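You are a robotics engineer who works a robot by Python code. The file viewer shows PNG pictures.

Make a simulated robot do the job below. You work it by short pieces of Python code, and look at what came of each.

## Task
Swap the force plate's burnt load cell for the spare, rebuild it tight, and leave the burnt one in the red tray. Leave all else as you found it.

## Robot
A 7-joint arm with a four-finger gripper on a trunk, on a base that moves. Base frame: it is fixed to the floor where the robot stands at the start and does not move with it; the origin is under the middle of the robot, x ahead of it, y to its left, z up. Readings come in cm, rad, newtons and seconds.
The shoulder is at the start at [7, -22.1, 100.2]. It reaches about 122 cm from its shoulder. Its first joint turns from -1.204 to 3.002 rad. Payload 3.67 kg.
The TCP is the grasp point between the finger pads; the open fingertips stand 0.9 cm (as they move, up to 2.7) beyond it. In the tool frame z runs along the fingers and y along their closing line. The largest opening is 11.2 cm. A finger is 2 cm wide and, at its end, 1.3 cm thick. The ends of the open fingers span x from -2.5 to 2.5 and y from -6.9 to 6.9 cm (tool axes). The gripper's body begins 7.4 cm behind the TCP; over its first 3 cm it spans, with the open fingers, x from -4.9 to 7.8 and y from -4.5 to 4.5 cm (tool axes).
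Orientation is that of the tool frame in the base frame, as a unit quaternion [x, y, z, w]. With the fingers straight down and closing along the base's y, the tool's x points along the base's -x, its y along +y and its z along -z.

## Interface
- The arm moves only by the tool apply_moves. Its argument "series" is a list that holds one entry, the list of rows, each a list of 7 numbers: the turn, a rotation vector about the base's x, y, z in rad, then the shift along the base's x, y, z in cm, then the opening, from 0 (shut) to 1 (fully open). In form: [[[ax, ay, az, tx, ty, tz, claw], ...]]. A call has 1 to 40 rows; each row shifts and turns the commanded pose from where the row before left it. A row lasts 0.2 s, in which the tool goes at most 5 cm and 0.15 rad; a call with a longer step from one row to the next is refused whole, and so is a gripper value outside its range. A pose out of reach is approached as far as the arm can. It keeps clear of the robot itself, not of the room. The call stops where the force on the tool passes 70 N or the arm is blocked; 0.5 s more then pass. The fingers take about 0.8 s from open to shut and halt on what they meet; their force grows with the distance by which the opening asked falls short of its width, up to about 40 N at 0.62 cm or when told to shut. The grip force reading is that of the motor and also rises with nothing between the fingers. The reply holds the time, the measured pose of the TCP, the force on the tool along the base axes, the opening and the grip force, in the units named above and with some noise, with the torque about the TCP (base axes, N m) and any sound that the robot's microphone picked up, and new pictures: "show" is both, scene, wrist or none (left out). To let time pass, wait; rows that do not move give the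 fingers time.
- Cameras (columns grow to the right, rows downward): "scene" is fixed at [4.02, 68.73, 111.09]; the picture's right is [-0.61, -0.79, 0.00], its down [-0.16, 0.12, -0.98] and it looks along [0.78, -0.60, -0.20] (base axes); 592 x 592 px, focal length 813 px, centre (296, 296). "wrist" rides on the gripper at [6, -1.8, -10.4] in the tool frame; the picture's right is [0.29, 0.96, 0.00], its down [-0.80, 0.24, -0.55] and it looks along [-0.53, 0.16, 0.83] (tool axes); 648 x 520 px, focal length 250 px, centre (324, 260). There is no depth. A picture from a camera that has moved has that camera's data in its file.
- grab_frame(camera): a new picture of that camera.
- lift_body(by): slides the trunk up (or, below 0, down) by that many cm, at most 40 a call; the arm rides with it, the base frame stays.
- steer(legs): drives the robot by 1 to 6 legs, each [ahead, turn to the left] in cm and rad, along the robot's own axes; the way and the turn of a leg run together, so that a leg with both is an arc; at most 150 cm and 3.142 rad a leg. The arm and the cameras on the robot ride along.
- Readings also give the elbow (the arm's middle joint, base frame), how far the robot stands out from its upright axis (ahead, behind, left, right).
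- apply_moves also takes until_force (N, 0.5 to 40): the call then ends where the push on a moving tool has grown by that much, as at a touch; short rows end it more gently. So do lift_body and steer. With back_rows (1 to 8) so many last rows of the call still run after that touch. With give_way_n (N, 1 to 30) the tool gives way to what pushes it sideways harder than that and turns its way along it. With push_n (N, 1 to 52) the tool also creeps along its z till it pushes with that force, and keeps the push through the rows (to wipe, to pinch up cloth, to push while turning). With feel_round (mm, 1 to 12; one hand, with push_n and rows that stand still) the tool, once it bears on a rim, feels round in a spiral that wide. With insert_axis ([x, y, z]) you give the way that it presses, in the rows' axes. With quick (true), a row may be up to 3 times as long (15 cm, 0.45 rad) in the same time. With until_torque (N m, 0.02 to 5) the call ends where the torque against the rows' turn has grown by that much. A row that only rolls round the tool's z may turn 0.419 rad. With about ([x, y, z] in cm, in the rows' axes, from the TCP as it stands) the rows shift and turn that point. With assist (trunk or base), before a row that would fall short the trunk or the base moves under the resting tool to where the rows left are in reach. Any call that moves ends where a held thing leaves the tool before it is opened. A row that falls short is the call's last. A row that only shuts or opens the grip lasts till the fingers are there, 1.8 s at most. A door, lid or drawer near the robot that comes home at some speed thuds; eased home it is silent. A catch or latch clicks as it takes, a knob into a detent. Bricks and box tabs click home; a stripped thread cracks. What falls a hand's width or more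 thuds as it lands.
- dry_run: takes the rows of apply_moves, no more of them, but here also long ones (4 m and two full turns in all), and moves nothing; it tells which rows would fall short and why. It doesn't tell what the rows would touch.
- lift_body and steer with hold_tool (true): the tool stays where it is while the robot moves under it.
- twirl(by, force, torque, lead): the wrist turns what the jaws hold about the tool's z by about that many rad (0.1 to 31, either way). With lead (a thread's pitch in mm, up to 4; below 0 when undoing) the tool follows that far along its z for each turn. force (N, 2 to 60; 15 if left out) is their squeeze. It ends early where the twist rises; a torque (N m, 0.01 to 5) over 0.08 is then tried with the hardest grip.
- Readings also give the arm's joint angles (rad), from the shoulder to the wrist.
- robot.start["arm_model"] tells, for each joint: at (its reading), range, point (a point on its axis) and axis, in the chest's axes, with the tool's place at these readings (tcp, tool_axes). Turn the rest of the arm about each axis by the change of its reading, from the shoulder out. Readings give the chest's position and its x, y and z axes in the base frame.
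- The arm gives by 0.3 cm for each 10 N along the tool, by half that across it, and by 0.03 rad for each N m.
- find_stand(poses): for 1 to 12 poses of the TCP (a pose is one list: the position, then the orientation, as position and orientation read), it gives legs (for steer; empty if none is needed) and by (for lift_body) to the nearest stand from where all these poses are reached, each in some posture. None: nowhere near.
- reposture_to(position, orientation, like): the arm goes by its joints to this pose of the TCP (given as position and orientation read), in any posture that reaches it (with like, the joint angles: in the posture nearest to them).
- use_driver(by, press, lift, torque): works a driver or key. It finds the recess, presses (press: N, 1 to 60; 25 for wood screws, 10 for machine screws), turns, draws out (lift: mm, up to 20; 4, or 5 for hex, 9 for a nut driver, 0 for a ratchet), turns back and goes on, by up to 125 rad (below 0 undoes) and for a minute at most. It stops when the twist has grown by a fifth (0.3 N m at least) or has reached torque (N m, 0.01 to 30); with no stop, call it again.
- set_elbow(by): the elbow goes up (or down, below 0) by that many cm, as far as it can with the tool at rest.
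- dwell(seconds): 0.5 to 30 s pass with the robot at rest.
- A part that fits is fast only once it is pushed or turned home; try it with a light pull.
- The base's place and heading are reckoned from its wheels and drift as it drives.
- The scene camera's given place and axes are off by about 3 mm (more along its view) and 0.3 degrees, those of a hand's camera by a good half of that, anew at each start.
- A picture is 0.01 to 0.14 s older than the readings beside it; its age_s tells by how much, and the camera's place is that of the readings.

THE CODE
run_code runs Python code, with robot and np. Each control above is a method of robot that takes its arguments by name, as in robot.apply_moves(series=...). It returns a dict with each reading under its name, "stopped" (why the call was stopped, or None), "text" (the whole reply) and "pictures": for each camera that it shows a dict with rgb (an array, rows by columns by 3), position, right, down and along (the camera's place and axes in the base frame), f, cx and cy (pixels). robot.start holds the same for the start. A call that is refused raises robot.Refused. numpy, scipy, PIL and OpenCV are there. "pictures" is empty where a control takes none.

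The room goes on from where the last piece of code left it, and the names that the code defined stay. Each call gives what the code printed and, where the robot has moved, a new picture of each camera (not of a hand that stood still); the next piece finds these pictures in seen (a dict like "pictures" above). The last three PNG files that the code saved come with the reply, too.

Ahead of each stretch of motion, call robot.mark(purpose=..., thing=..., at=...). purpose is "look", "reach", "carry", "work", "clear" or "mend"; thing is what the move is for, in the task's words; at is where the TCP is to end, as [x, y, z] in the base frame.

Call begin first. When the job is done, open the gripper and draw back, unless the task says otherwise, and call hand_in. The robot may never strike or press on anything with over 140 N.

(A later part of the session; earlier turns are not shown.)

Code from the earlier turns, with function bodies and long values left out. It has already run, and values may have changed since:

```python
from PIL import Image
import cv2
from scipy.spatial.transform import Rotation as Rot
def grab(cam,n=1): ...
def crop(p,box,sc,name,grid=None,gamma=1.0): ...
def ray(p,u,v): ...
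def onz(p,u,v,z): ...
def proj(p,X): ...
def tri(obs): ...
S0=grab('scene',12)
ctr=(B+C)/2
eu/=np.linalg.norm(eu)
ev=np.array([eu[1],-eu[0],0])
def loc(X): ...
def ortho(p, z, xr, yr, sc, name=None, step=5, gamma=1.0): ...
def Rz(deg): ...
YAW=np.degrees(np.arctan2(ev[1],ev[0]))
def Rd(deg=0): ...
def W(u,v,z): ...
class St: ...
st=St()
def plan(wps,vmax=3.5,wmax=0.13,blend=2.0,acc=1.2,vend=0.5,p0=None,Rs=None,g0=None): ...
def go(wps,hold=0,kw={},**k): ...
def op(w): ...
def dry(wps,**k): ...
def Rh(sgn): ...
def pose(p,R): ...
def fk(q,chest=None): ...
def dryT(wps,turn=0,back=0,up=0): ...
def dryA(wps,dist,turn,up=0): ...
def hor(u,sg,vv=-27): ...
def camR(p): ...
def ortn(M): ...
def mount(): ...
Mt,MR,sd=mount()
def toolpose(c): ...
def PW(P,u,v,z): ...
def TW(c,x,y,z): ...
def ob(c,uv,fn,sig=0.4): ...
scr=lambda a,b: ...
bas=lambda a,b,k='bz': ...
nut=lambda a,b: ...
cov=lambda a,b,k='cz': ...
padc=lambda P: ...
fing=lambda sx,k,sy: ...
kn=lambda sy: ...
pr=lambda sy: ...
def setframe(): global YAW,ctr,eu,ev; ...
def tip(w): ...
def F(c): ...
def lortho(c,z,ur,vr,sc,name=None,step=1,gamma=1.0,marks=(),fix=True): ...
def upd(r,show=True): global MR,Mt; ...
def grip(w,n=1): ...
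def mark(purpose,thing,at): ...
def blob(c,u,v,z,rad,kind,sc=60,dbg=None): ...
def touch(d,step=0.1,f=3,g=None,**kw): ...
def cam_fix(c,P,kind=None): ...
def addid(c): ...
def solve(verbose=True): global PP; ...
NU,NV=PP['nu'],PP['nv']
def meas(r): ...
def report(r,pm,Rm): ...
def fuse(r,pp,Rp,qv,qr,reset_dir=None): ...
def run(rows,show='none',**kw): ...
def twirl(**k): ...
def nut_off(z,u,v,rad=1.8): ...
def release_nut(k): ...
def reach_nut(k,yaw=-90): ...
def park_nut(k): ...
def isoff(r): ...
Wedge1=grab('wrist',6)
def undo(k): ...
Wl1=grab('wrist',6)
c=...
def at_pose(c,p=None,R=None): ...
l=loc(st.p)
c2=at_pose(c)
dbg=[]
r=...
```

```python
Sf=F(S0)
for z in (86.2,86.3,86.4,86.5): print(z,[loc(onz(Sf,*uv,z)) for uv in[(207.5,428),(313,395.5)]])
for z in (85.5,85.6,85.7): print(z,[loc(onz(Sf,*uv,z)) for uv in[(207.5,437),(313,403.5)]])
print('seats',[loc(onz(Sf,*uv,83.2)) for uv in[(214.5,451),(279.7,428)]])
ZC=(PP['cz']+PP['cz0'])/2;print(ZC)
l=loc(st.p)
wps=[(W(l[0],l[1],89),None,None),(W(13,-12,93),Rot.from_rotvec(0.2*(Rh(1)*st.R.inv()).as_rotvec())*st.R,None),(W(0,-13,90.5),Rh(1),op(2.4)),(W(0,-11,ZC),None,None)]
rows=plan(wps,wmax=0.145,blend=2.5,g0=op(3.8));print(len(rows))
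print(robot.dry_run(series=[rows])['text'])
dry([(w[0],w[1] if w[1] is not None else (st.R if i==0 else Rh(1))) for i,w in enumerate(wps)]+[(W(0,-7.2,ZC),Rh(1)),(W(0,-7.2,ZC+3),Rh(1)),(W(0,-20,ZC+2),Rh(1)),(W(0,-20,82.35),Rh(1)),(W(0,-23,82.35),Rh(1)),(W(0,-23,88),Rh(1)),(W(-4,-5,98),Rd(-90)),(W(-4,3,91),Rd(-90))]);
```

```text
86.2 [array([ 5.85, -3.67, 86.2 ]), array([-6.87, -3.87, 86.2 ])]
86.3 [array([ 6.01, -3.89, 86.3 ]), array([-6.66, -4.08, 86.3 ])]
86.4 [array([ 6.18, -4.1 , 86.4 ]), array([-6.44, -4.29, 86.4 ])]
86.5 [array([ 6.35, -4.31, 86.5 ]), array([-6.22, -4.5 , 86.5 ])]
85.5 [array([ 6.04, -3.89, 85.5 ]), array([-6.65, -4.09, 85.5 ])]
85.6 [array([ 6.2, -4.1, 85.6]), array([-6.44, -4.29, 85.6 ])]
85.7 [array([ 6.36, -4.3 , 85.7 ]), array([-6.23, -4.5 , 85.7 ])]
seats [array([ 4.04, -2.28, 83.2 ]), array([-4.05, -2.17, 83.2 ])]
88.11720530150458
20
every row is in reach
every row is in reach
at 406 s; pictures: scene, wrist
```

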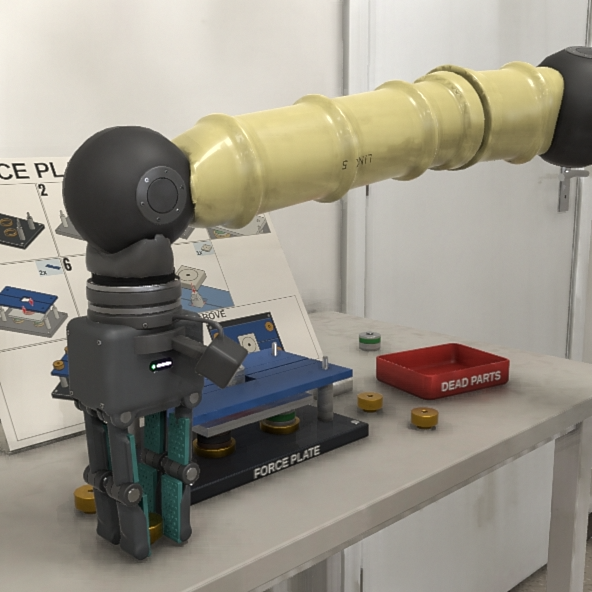

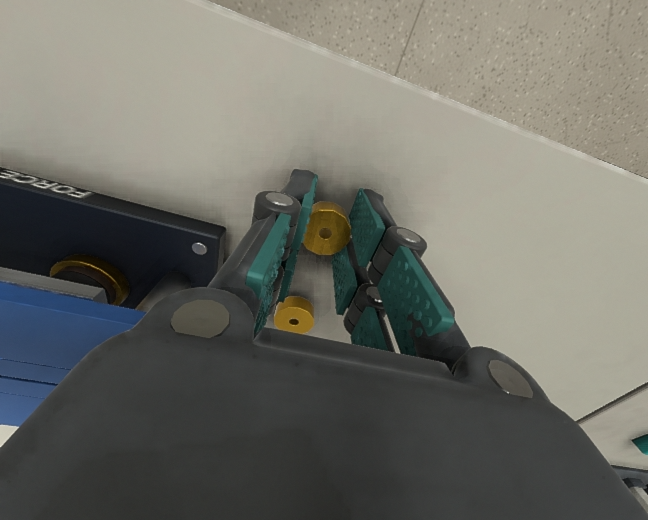

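```python
print(st.last['elbow'],st.last['joint angles'])
release_nut((1,-1))
mark('reach','front cover half',W(0,-7.2,ZC))
l=loc(st.p)
r=go([(W(l[0],l[1],89),None,None),(W(13,-12,93),Rot.from_rotvec(0.2*(Rh(1)*st.R.inv()).as_rotvec())*st.R,None),(W(0,-12.5,91),Rh(1),op(2.4)),(W(0,-10.5,ZC),None,None)],wmax=0.145,blend=2.5)
print(r['elbow'],r['joint angles'],r['chest position'])
def herr(R): return np.degrees((Rz(-YAW)*R*Rh(1).inv()*Rz(YAW)).as_rotvec())
print(herr(st.R),herr(st.Rm))
Wh0=grab('wrist',8);Sh0=grab('scene',8)
crop(Wh0,(200,60,460,400),4,'a.png',20,0.8)
crop(Sh0,(160,320,420,520),5,'b.png',20,0.8)
```

```text
[52.17, -3.12, 113.43] [1.843, 0.157, 1.318, 1.408, 1.873, 1.415, -1.66]
t 406.9 est [16.48 -9.53 84.92] [-0.01 -0.05  0.22] meas [16.5  -9.53 84.91] [ 0.07 -0.01  0.12] 
    F [-0.3, 0.4, 0.3] T [-0.02, 0.01, 0.0] w 3.83 gf 0.1 q7 -1.656 stop  ['mean force: [-0.36, 0.07, 0.33]']
t 411.4 est [ -0.07 -10.48  88.17] [ 69.39 -69.25 -69.23] meas [ -0.17 -10.46  88.24] [ 69.61 -69.19 -69.12] 
    F [0.6, 0.3, -0.1] T [-0.01, 0.02, 0.03] w 2.4 gf 0.1 q7 0.63 stop  []
[53.93, -9.62, 114.05] [1.88, 0.276, 0.993, 2.145, 0.286, 1.993, 0.63] [-10.86, -2.19, 100.47]
[ 0.04 -0.06  0.08] [ 0.12 -0.18  0.22]
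at 411 s; pictures: scene, wrist, a.png, b.png
```

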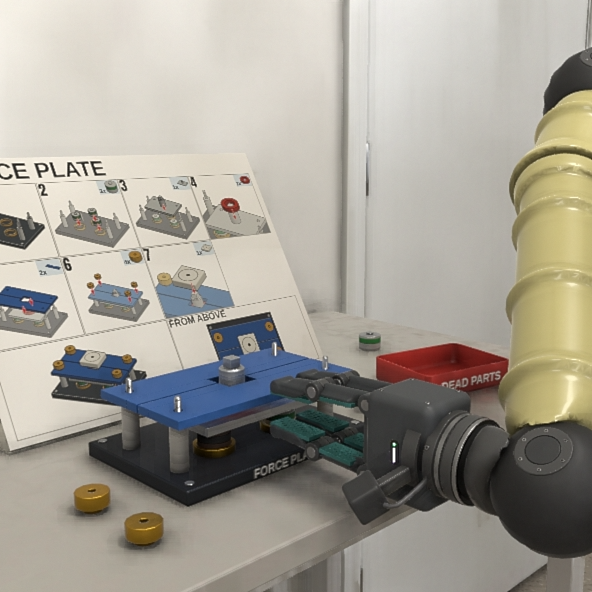

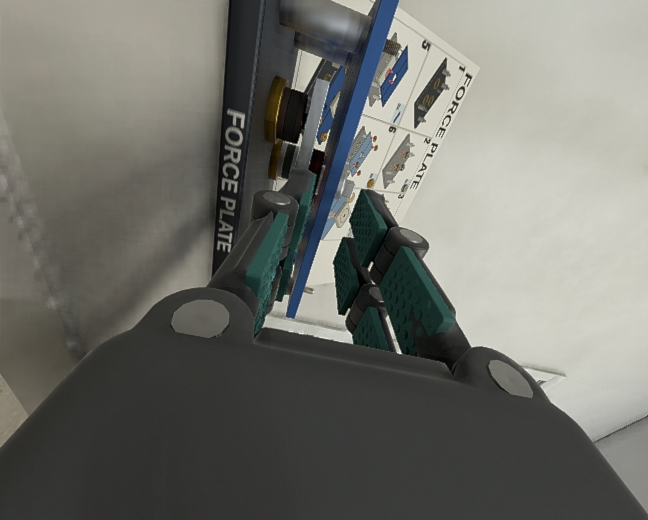

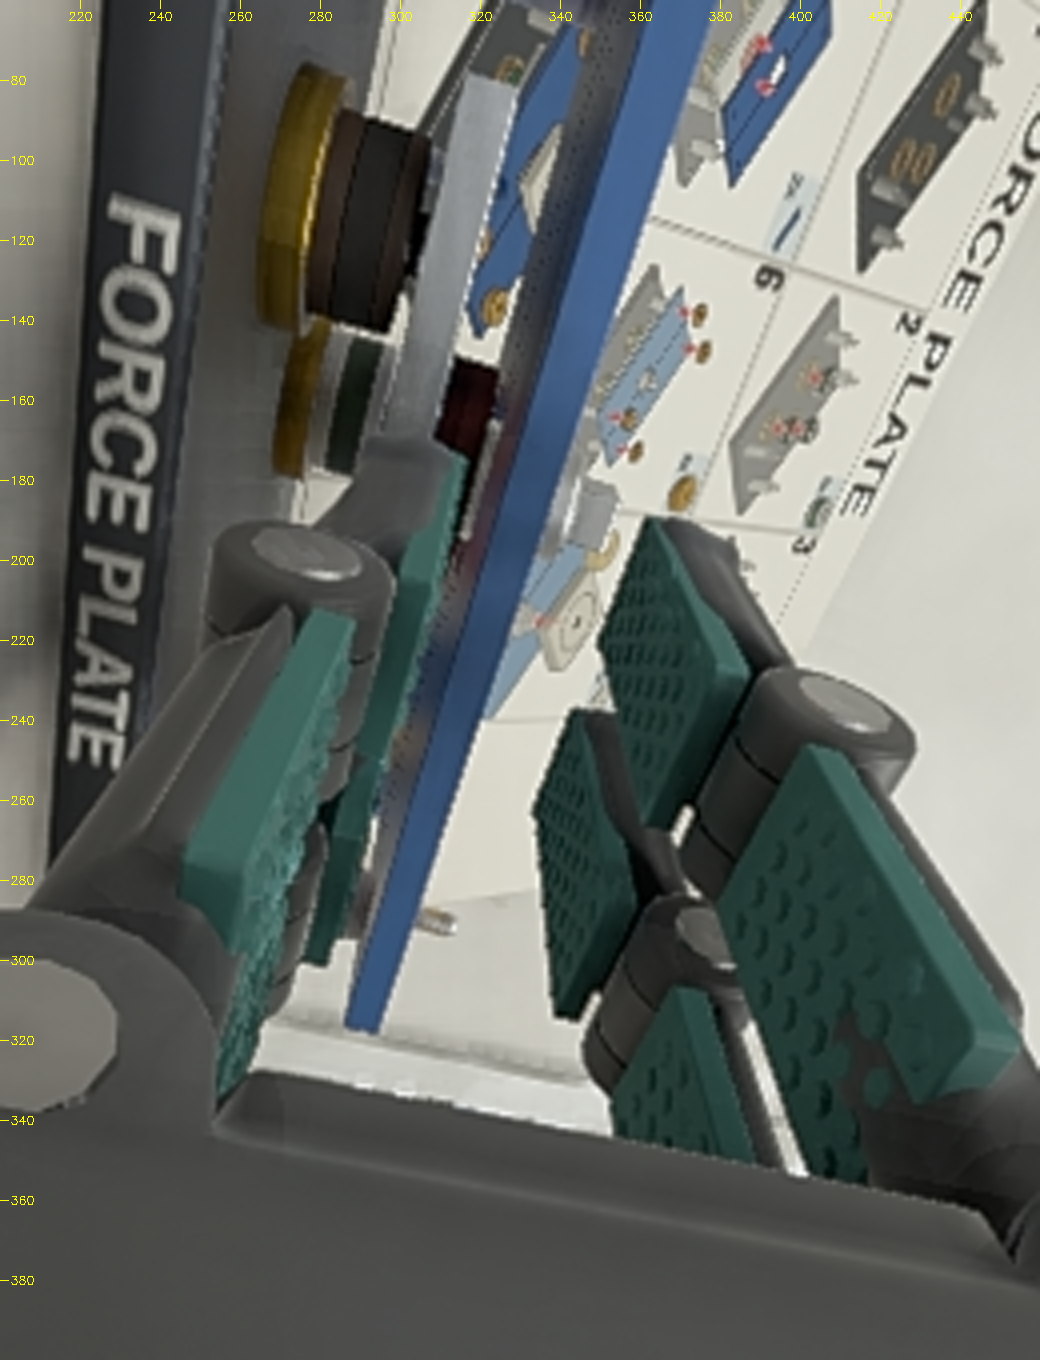

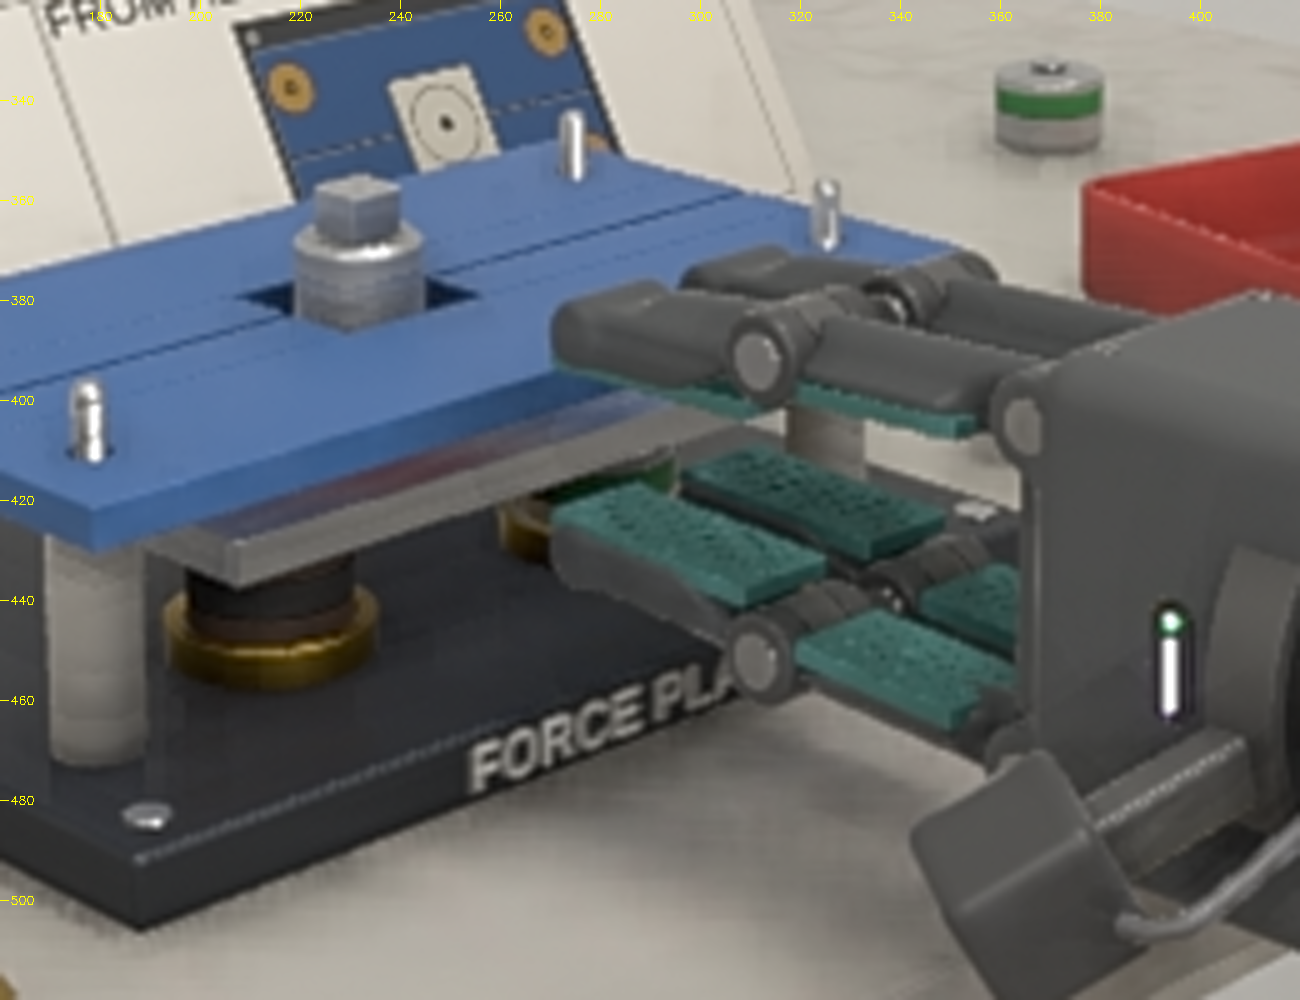

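```python
def vortho(c,v,ur,zr,sc,name=None,gamma=0.8,lines=(),ulines=()):
    p=F(c); zs=np.arange(zr[1],zr[0],-1/sc)-0.5/sc; us=np.arange(ur[1],ur[0],-1/sc)-0.5/sc
    Z,U=np.meshgrid(zs,us,indexing='ij')
    P=ctr+U[...,None]*eu+v*ev+Z[...,None]*np.array([0,0,1.])
    uv=proj(p,P)
    a=cv2.remap(p['rgb'].astype(np.float32),(uv[...,0]-.5).astype(np.float32),(uv[...,1]-.5).astype(np.float32),cv2.INTER_CUBIC)
    a=(255*(np.clip(a,0,255)/255)**gamma).astype(np.uint8).copy()
    for z in np.arange(np.ceil(zr[0]),zr[1]): cv2.putText(a,'%g'%z,(2,int((zr[1]-z)*sc)+4),0,0.4,(255,255,0),1)
    for u in np.arange(np.ceil(ur[0]),ur[1]): cv2.putText(a,'%g'%u,(int((ur[1]-u)*sc)-5,12),0,0.4,(255,255,0),1)
    for z in lines:
        for x in range(30,a.shape[1],30): cv2.line(a,(x,int(round((zr[1]-z)*sc))),(x+8,int(round((zr[1]-z)*sc))),(255,0,255),1)
    for u in ulines:
        for y in range(20,a.shape[0],20): cv2.line(a,(int(round((ur[1]-u)*sc)),y),(int(round((ur[1]-u)*sc)),y+6),(0,255,0),1)
    if name: Image.fromarray(a).save(name)
    return a
c=at_pose(Wh0)
a=vortho(c,-5.8,(-12,12),(85,91),62,lines=(PP['cz'],PP['cz0']),ulines=(-10.37,10.37));b=vortho(c,-4.3,(-12,12),(84,90),62,lines=(85.65,86.45),ulines=(-6.3,6.3))
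d=vortho(c,-2.25,(-12,12),(82,88),62,lines=(83.2,85.65),ulines=(2.55,5.55))
Image.fromarray(np.vstack([a,b,d])).save('a.png')
Sf=F(Sh0)
for nm,uv,y in(('upper knuckle',(311.3,392.3),1),('lower knuckle',(311,452),-1)):
    X=st.p+st.R.apply([2.62,y*(1.2+1.36),-7.726+np.sqrt(30.8-(1.2-1.46)**2)]); print(nm,uv,proj(Sf,X))
```

```text
upper knuckle (311.3, 392.3) [309.68 391.91]
lower knuckle (311, 452) [309.52 452.66]
at 411 s; pictures: a.png
```

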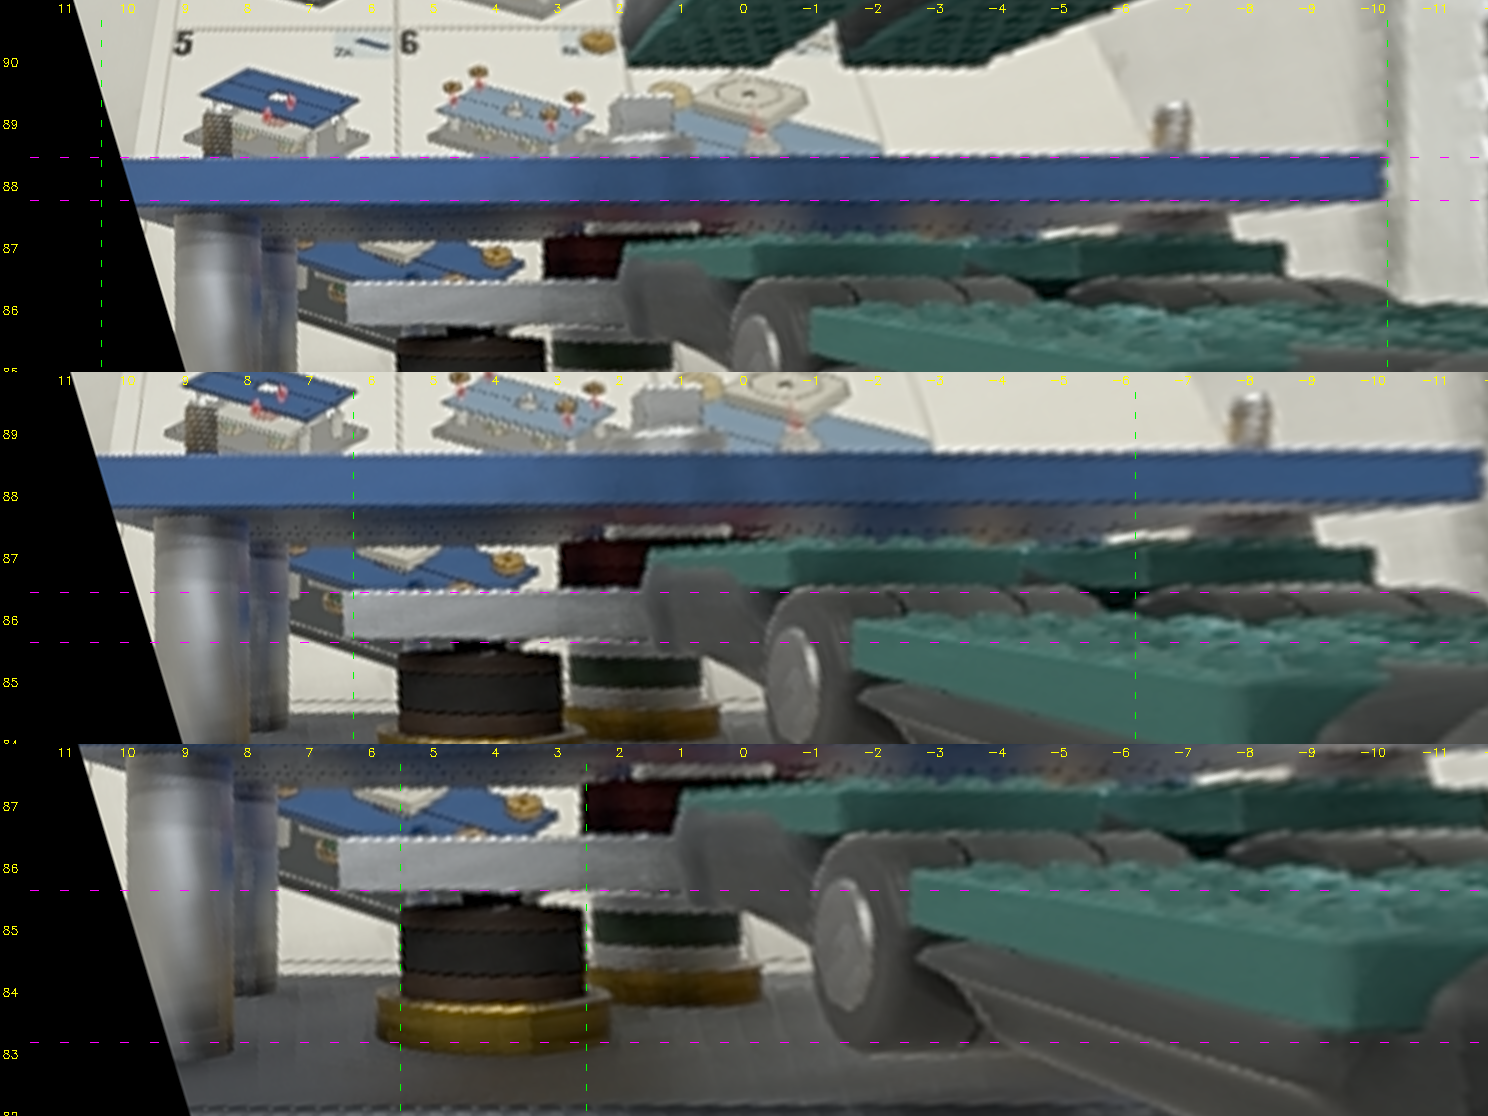

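```python
go([(W(0,-7.2,ZC),Rh(1),op(1.8))],vmax=1.5,vend=0.3)
grip(0,2)
FCG=(st.p.copy(),st.R);Wh1=grab('wrist',6);Sh1=grab('scene',8)
mark('carry','front cover half',W(0,-20,82.35))
r=run([[0,0,0,0,0,0.25,0]]*12,until_force=9)
print(r['joint angles'],herr(st.R))
Wh2=grab('wrist',6);Sh2=grab('scene',8)
a=vortho(at_pose(Wh1,*FCG),-5.8,(-12,12),(85,92),62,lines=(PP['cz'],PP['cz0']),ulines=(-10.37,10.37))
b=vortho(at_pose(Wh2),-5.8,(-12,12),(87,94),62,lines=(PP['cz']+3,PP['cz0']+3),ulines=(-10.37,10.37))
Image.fromarray(np.vstack([a,b])).save('a.png')
crop(Sh2,(90,310,380,480),5,'b.png',20,0.8)
```

```text
t 412.5 est [ 0.01 -7.2  88.12] [ 69.37 -69.26 -69.24] meas [ 0.02 -7.19 88.13] [ 69.61 -69.18 -69.13] 
    F [0.4, 0.4, -0.6] T [-0.01, 0.01, 0.0] w 1.85 gf 0.0 q7 0.621 stop  []
t 413.3 est [ 0.02 -7.23 88.14] [ 69.4  -69.26 -69.23] meas [ 0.06 -7.34 88.2 ] [ 69.56 -69.27 -69.17] 
    F [-1.5, -0.1, 2.1] T [-0.03, -0.03, -0.01] w 0.81 gf 39.8 q7 0.62 stop  ['mean force: [-0.34, -0.2, 1.23]']
t 416.1 est [ 0.   -7.2  91.15] [ 69.42 -69.23 -69.25] meas [-0.05 -7.12 91.17] [ 69.49 -69.09 -69.33] 
    F [-0.6, 1.3, -1.6] T [0.01, 0.09, 0.0] w 0.81 gf 39.7 q7 0.592 stop  []
[1.925, 0.309, 1.005, 2.105, 0.304, 1.908, 0.592] [ 0.07 -0.06  0.08]
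at 416 s; pictures: scene, wrist, a.png, b.png
```

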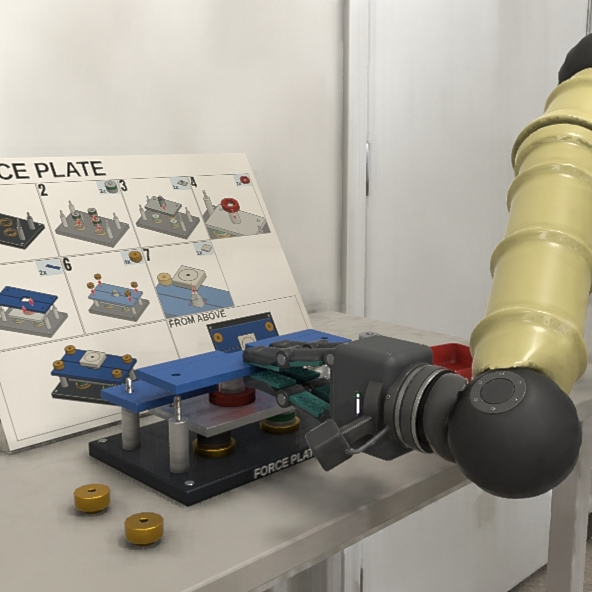

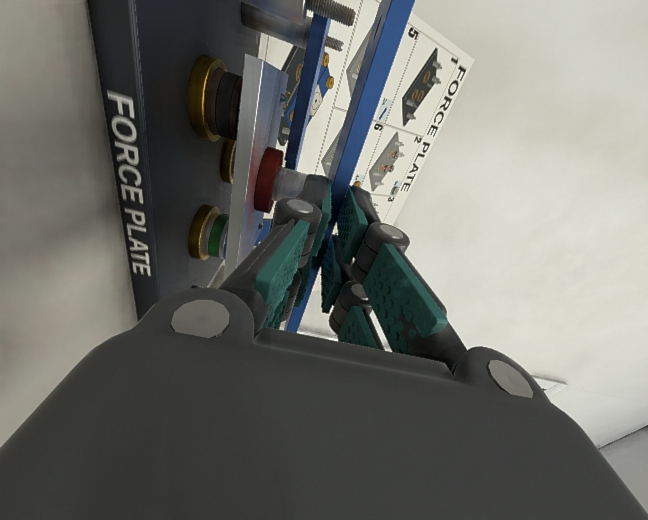

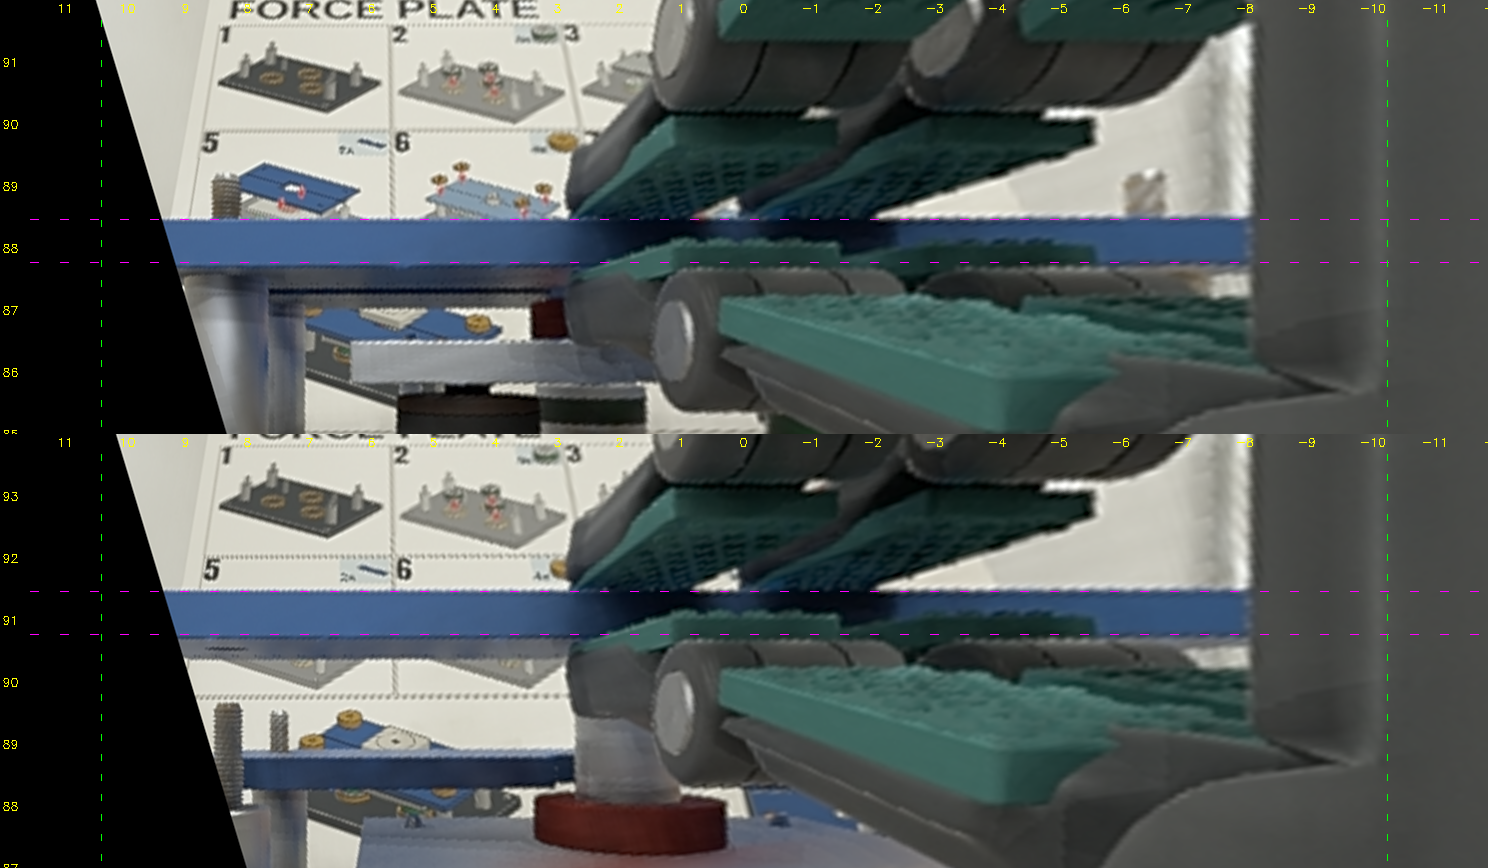

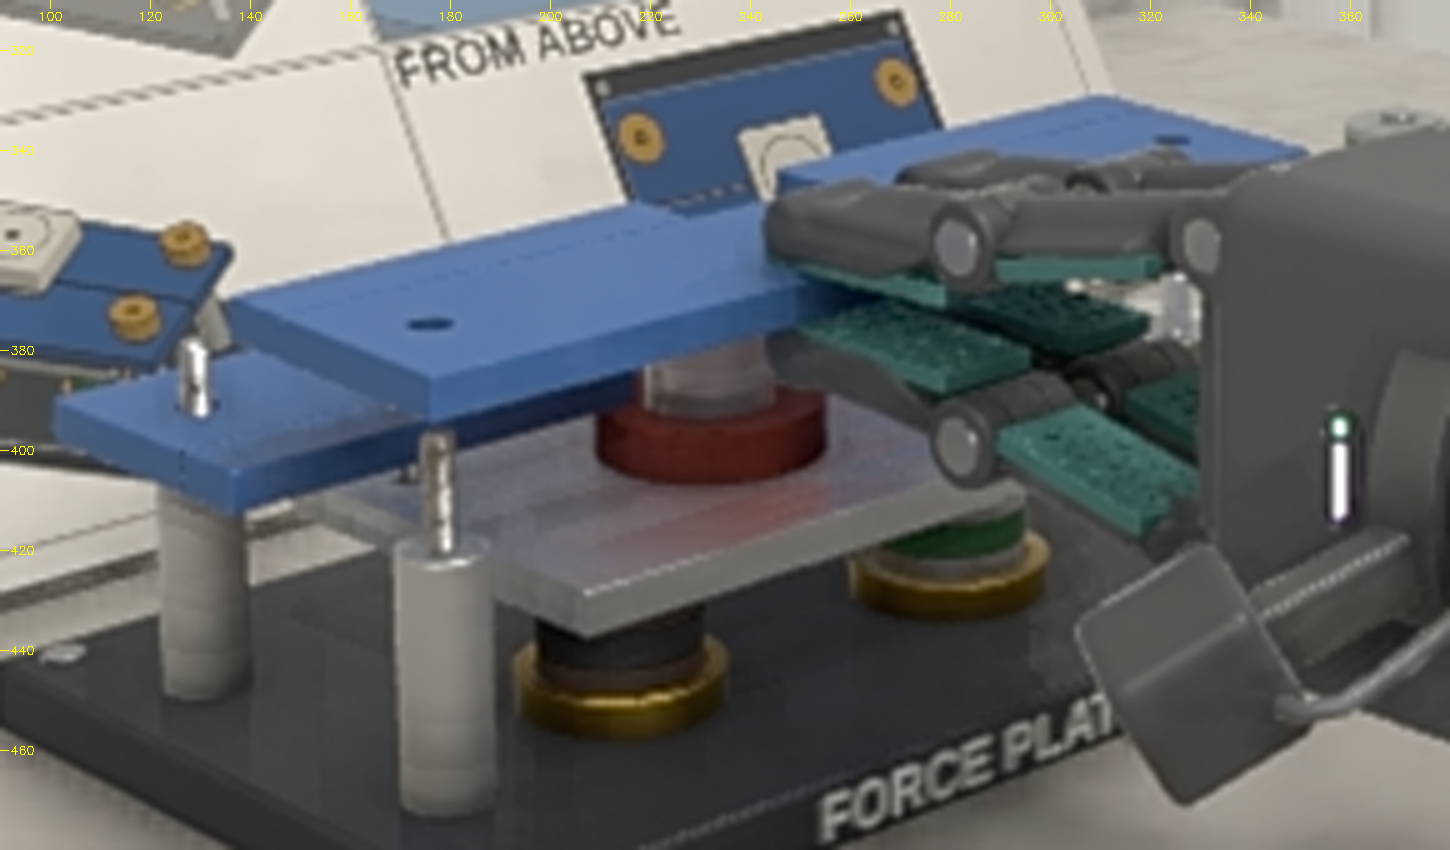

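```python
FCHOV=(st.p.copy(),st.R)
r=go([(W(0,-20.0,91.15),Rh(1),None),(W(0,-20.0,83.1),None,None)],vmax=2.8,blend=4)
print(r['joint angles'],r['elbow'],r['chest position'],herr(st.R))
Wh3=grab('wrist',6);Sh3=grab('scene',8)
crop(Sh3,(150,400,480,592),4.5,'b.png',20,0.8)
```

```text
t 418.6 est [  0.02 -20.01  83.13] [ 69.23 -69.32 -69.31] meas [  0.09 -20.03  83.23] [ 68.94 -69.52 -69.44] 
    F [-0.7, 0.6, 0.2] T [-0.02, 0.05, -0.03] w 0.81 gf 40.1 q7 1.239 stop  []
[2.145, -0.176, 0.7, 2.229, 0.794, 1.936, 1.239] [40.19, 9.0, 125.7] [-10.69, -2.21, 100.41] [-0.03  0.02 -0.05]
at 419 s; pictures: scene, wrist, b.png
```

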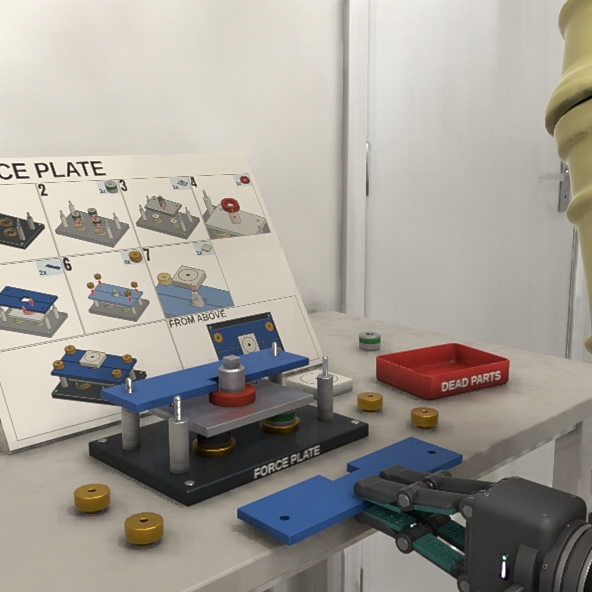

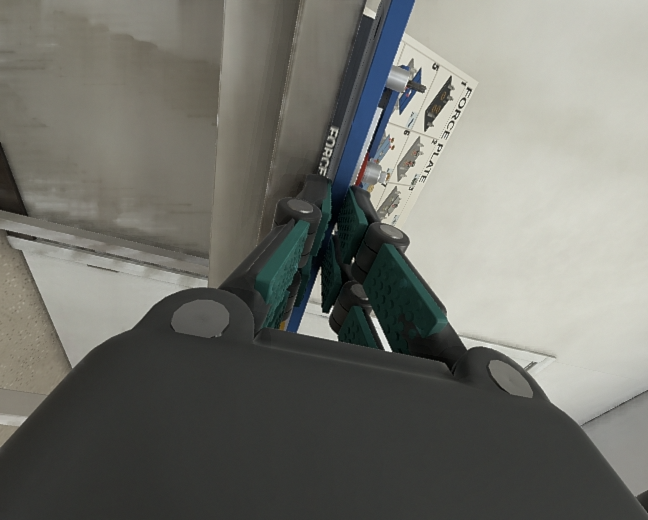

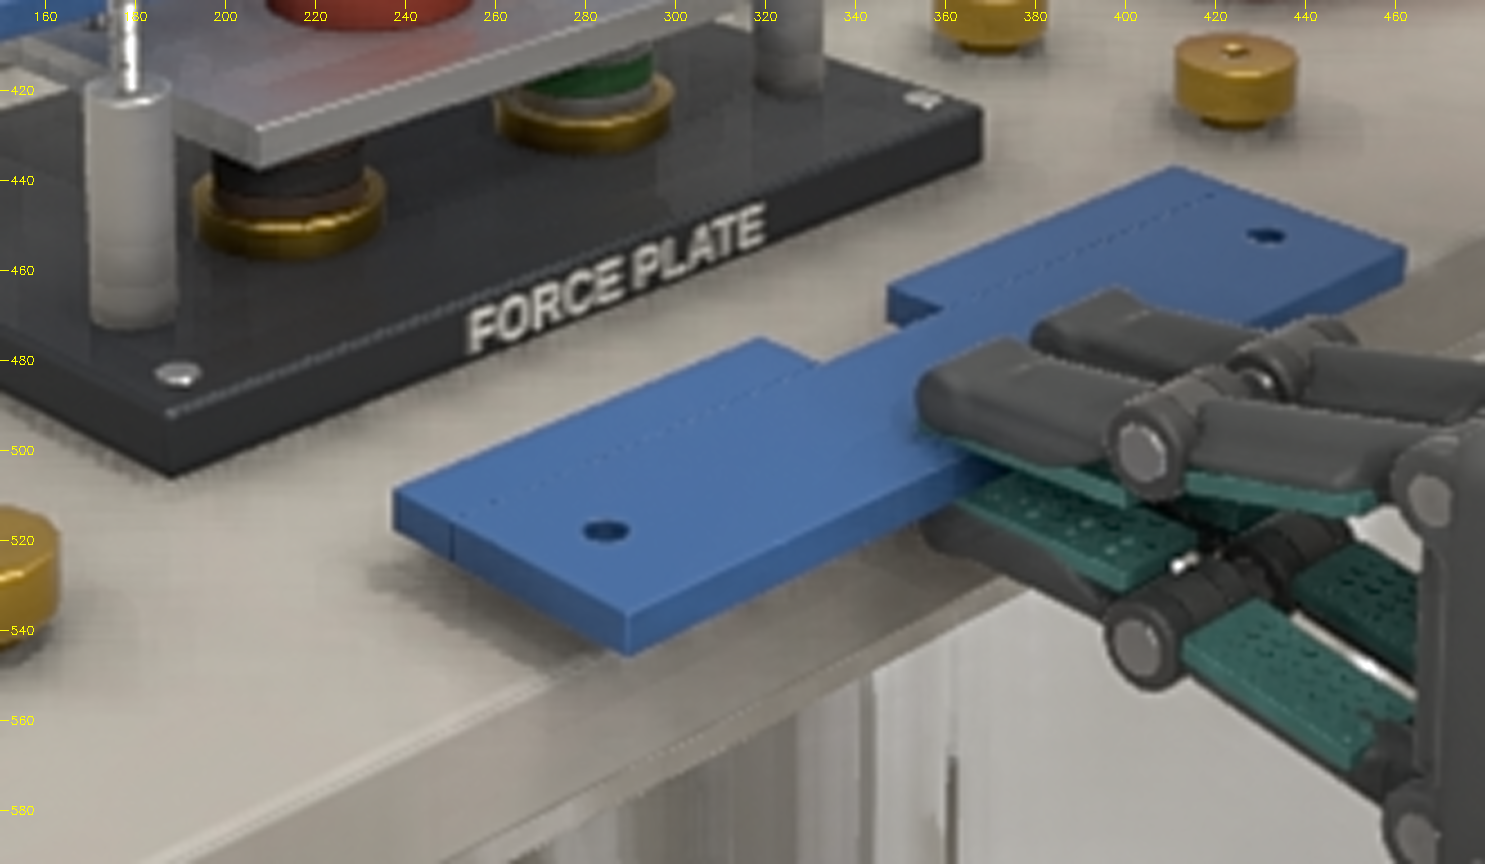

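```python
r=touch([0,0,-1.2],0.1,2.5)
Sh4=grab('scene',8);Wh4=grab('wrist',4)
Sf=F(Sh4)
crop(Sh4,(200,420,480,580),5,'b.png',20,0.8)
lortho(Sh4,82.7,(-12,12),(-21,-10),55,'a.png')
```

```text
t 420.9 est [  0.02 -19.99  82.4 ] [ 69.23 -69.35 -69.33] meas [  0.03 -19.91  82.4 ] [ 69.26 -69.5  -69.48] 
    F [0.3, 0.3, 1.1] T [0.01, -0.01, 0.0] w 0.81 gf 40.0 q7 1.25 stop stopped in row 9: the force on the tool changed by as much as was asked; the commanded pos []
at 421 s; pictures: scene, wrist, b.png, a.png
```

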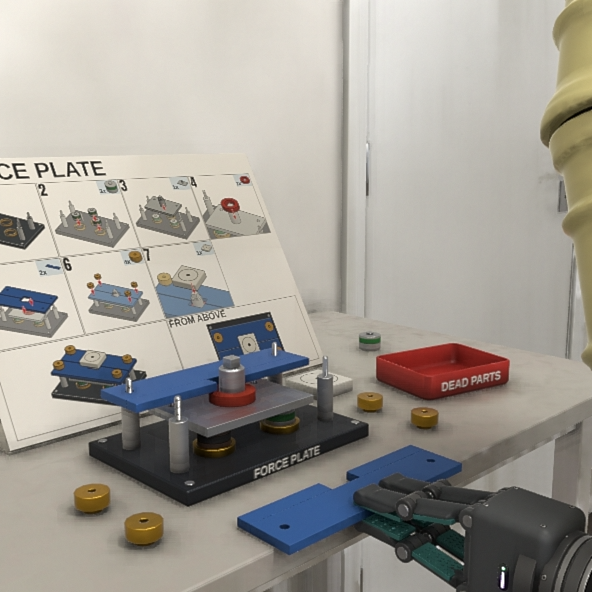

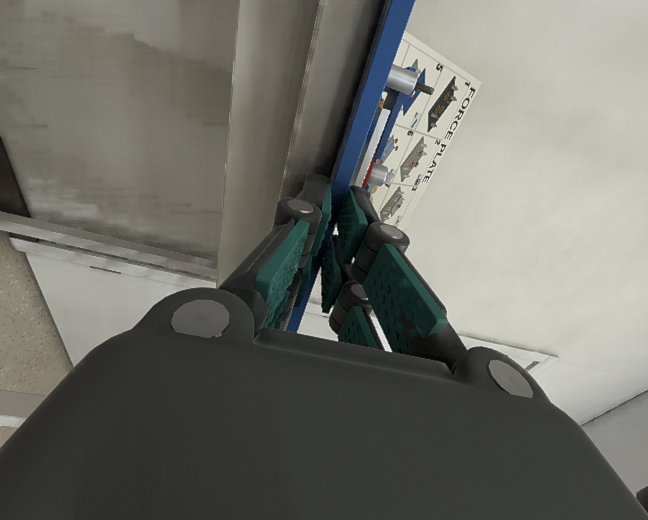

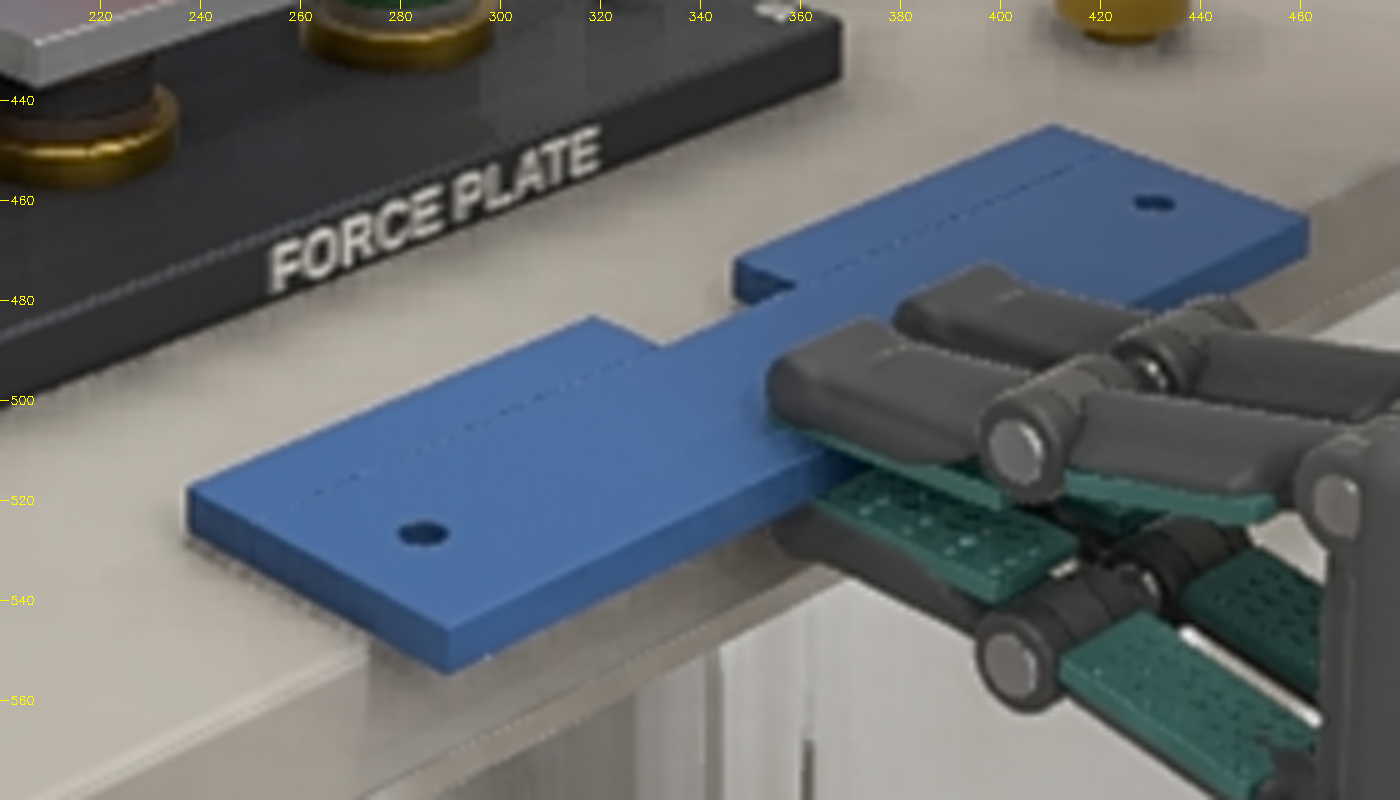

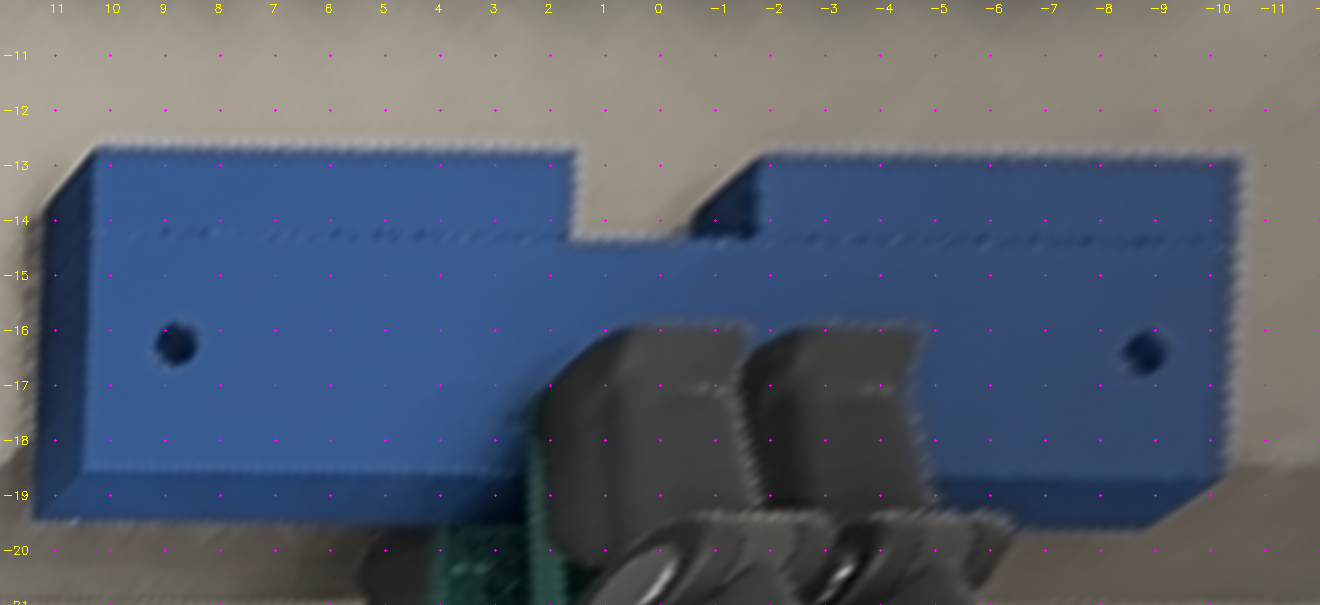

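```python
FCSET=(st.p.copy(),st.R)
mark('clear','front cover half',W(0,-22.4,82.4))
grip(2.0)
Sh5=grab('scene',8)
print('cover moved px',cv2.phaseCorrelate(Sh4['rgb'][505:560,232:310].mean(2),Sh5['rgb'][505:560,232:310].mean(2)))
BU,BV=-4.6,2.95
mark('reach','rear cover half',W(BU,BV,90.35))
wps=[(W(0,-22.6,82.45),None,None),(W(0,-22.6,86),None,None),(W(-1,-18,93),Rot.from_rotvec(0.25*(Rd(-90)*Rh(1).inv()).as_rotvec())*Rh(1),op(3)),(W(BU,BV-2,98),Rd(-90),op(7)),(W(BU,BV,96),None,None),(W(BU,BV,93.6),None,None)]
rows=plan(wps,wmax=0.145,blend=2.5); print(len(rows),robot.dry_run(series=[rows[:40]])['text'])
print(np.array([loc(st.p+np.array(rows)[:i+1,3:6].sum(0)) for i in range(6)]))
```

```text
t 421.4 est [ -0.01 -20.    82.41] [ 69.24 -69.37 -69.35] meas [ -0.14 -20.05  82.42] [ 69.28 -69.54 -69.44] 
    F [1.0, 0.0, -1.3] T [0.0, -0.01, 0.04] w 1.96 gf 0.1 q7 1.251 stop  ['mean force: [-0.36, 0.02, 0.46]']
cover moved px ((-0.007781667586201024, 0.30745511776946444), 0.9754031971679268)
18 every row is in reach
[[ -0.   -20.79  82.42]
 [ -0.   -22.33  82.83]
 [ -0.03 -22.47  85.54]
 [ -0.31 -21.19  88.14]
 [ -0.65 -19.59  90.57]
 [ -1.01 -17.88  92.65]]
at 421 s; pictures: scene, wrist
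```

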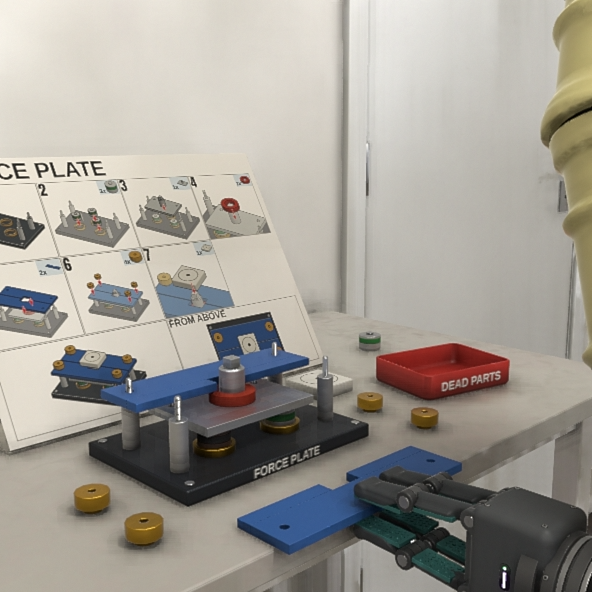

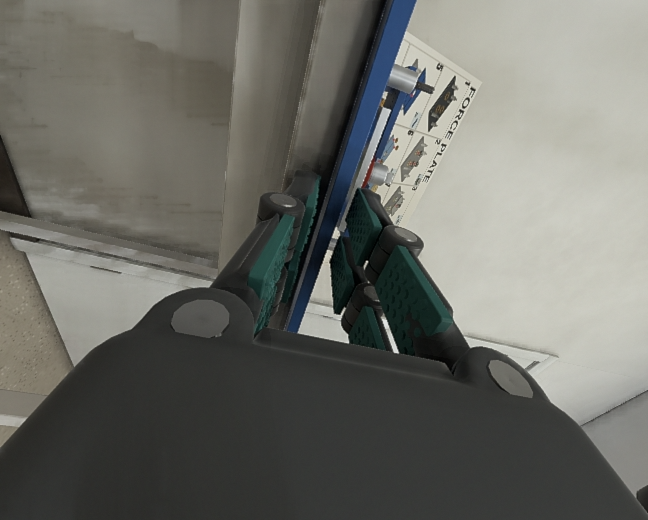

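```python
def vrows(vec_list,g): return [[0,0,0,*map(float,v),float(g)] for v in vec_list]
pre=vrows([-0.6*ev,-1.1*ev,-0.8*ev],st.g)
p1=st.p-2.5*ev
rows=pre+plan(wps[1:],wmax=0.145,blend=2.5,p0=p1)
r=run(rows)
print(r['joint angles'],r['elbow'])
Wb0=grab('wrist',8);Sb0=grab('scene',8)
lortho(at_pose(Wb0),PP['cz'],(-13,13),(-8,9),55,'a.png',marks=[(NU,NV,.36),(-NU,NV,.36)])
```

```text
t 425.8 est [-4.7   2.96 93.52] [  0.04   0.06 -89.99] meas [-4.83  2.98 93.44] [  0.17   0.27 -89.96] 
    F [0.6, -0.5, 0.8] T [-0.03, -0.02, 0.02] w 6.95 gf 0.1 q7 -0.431 stop  []
[2.089, 0.438, 1.059, 1.452, 2.079, 1.381, -0.431] [51.69, -19.31, 122.86]
at 426 s; pictures: scene, wrist, a.png
```

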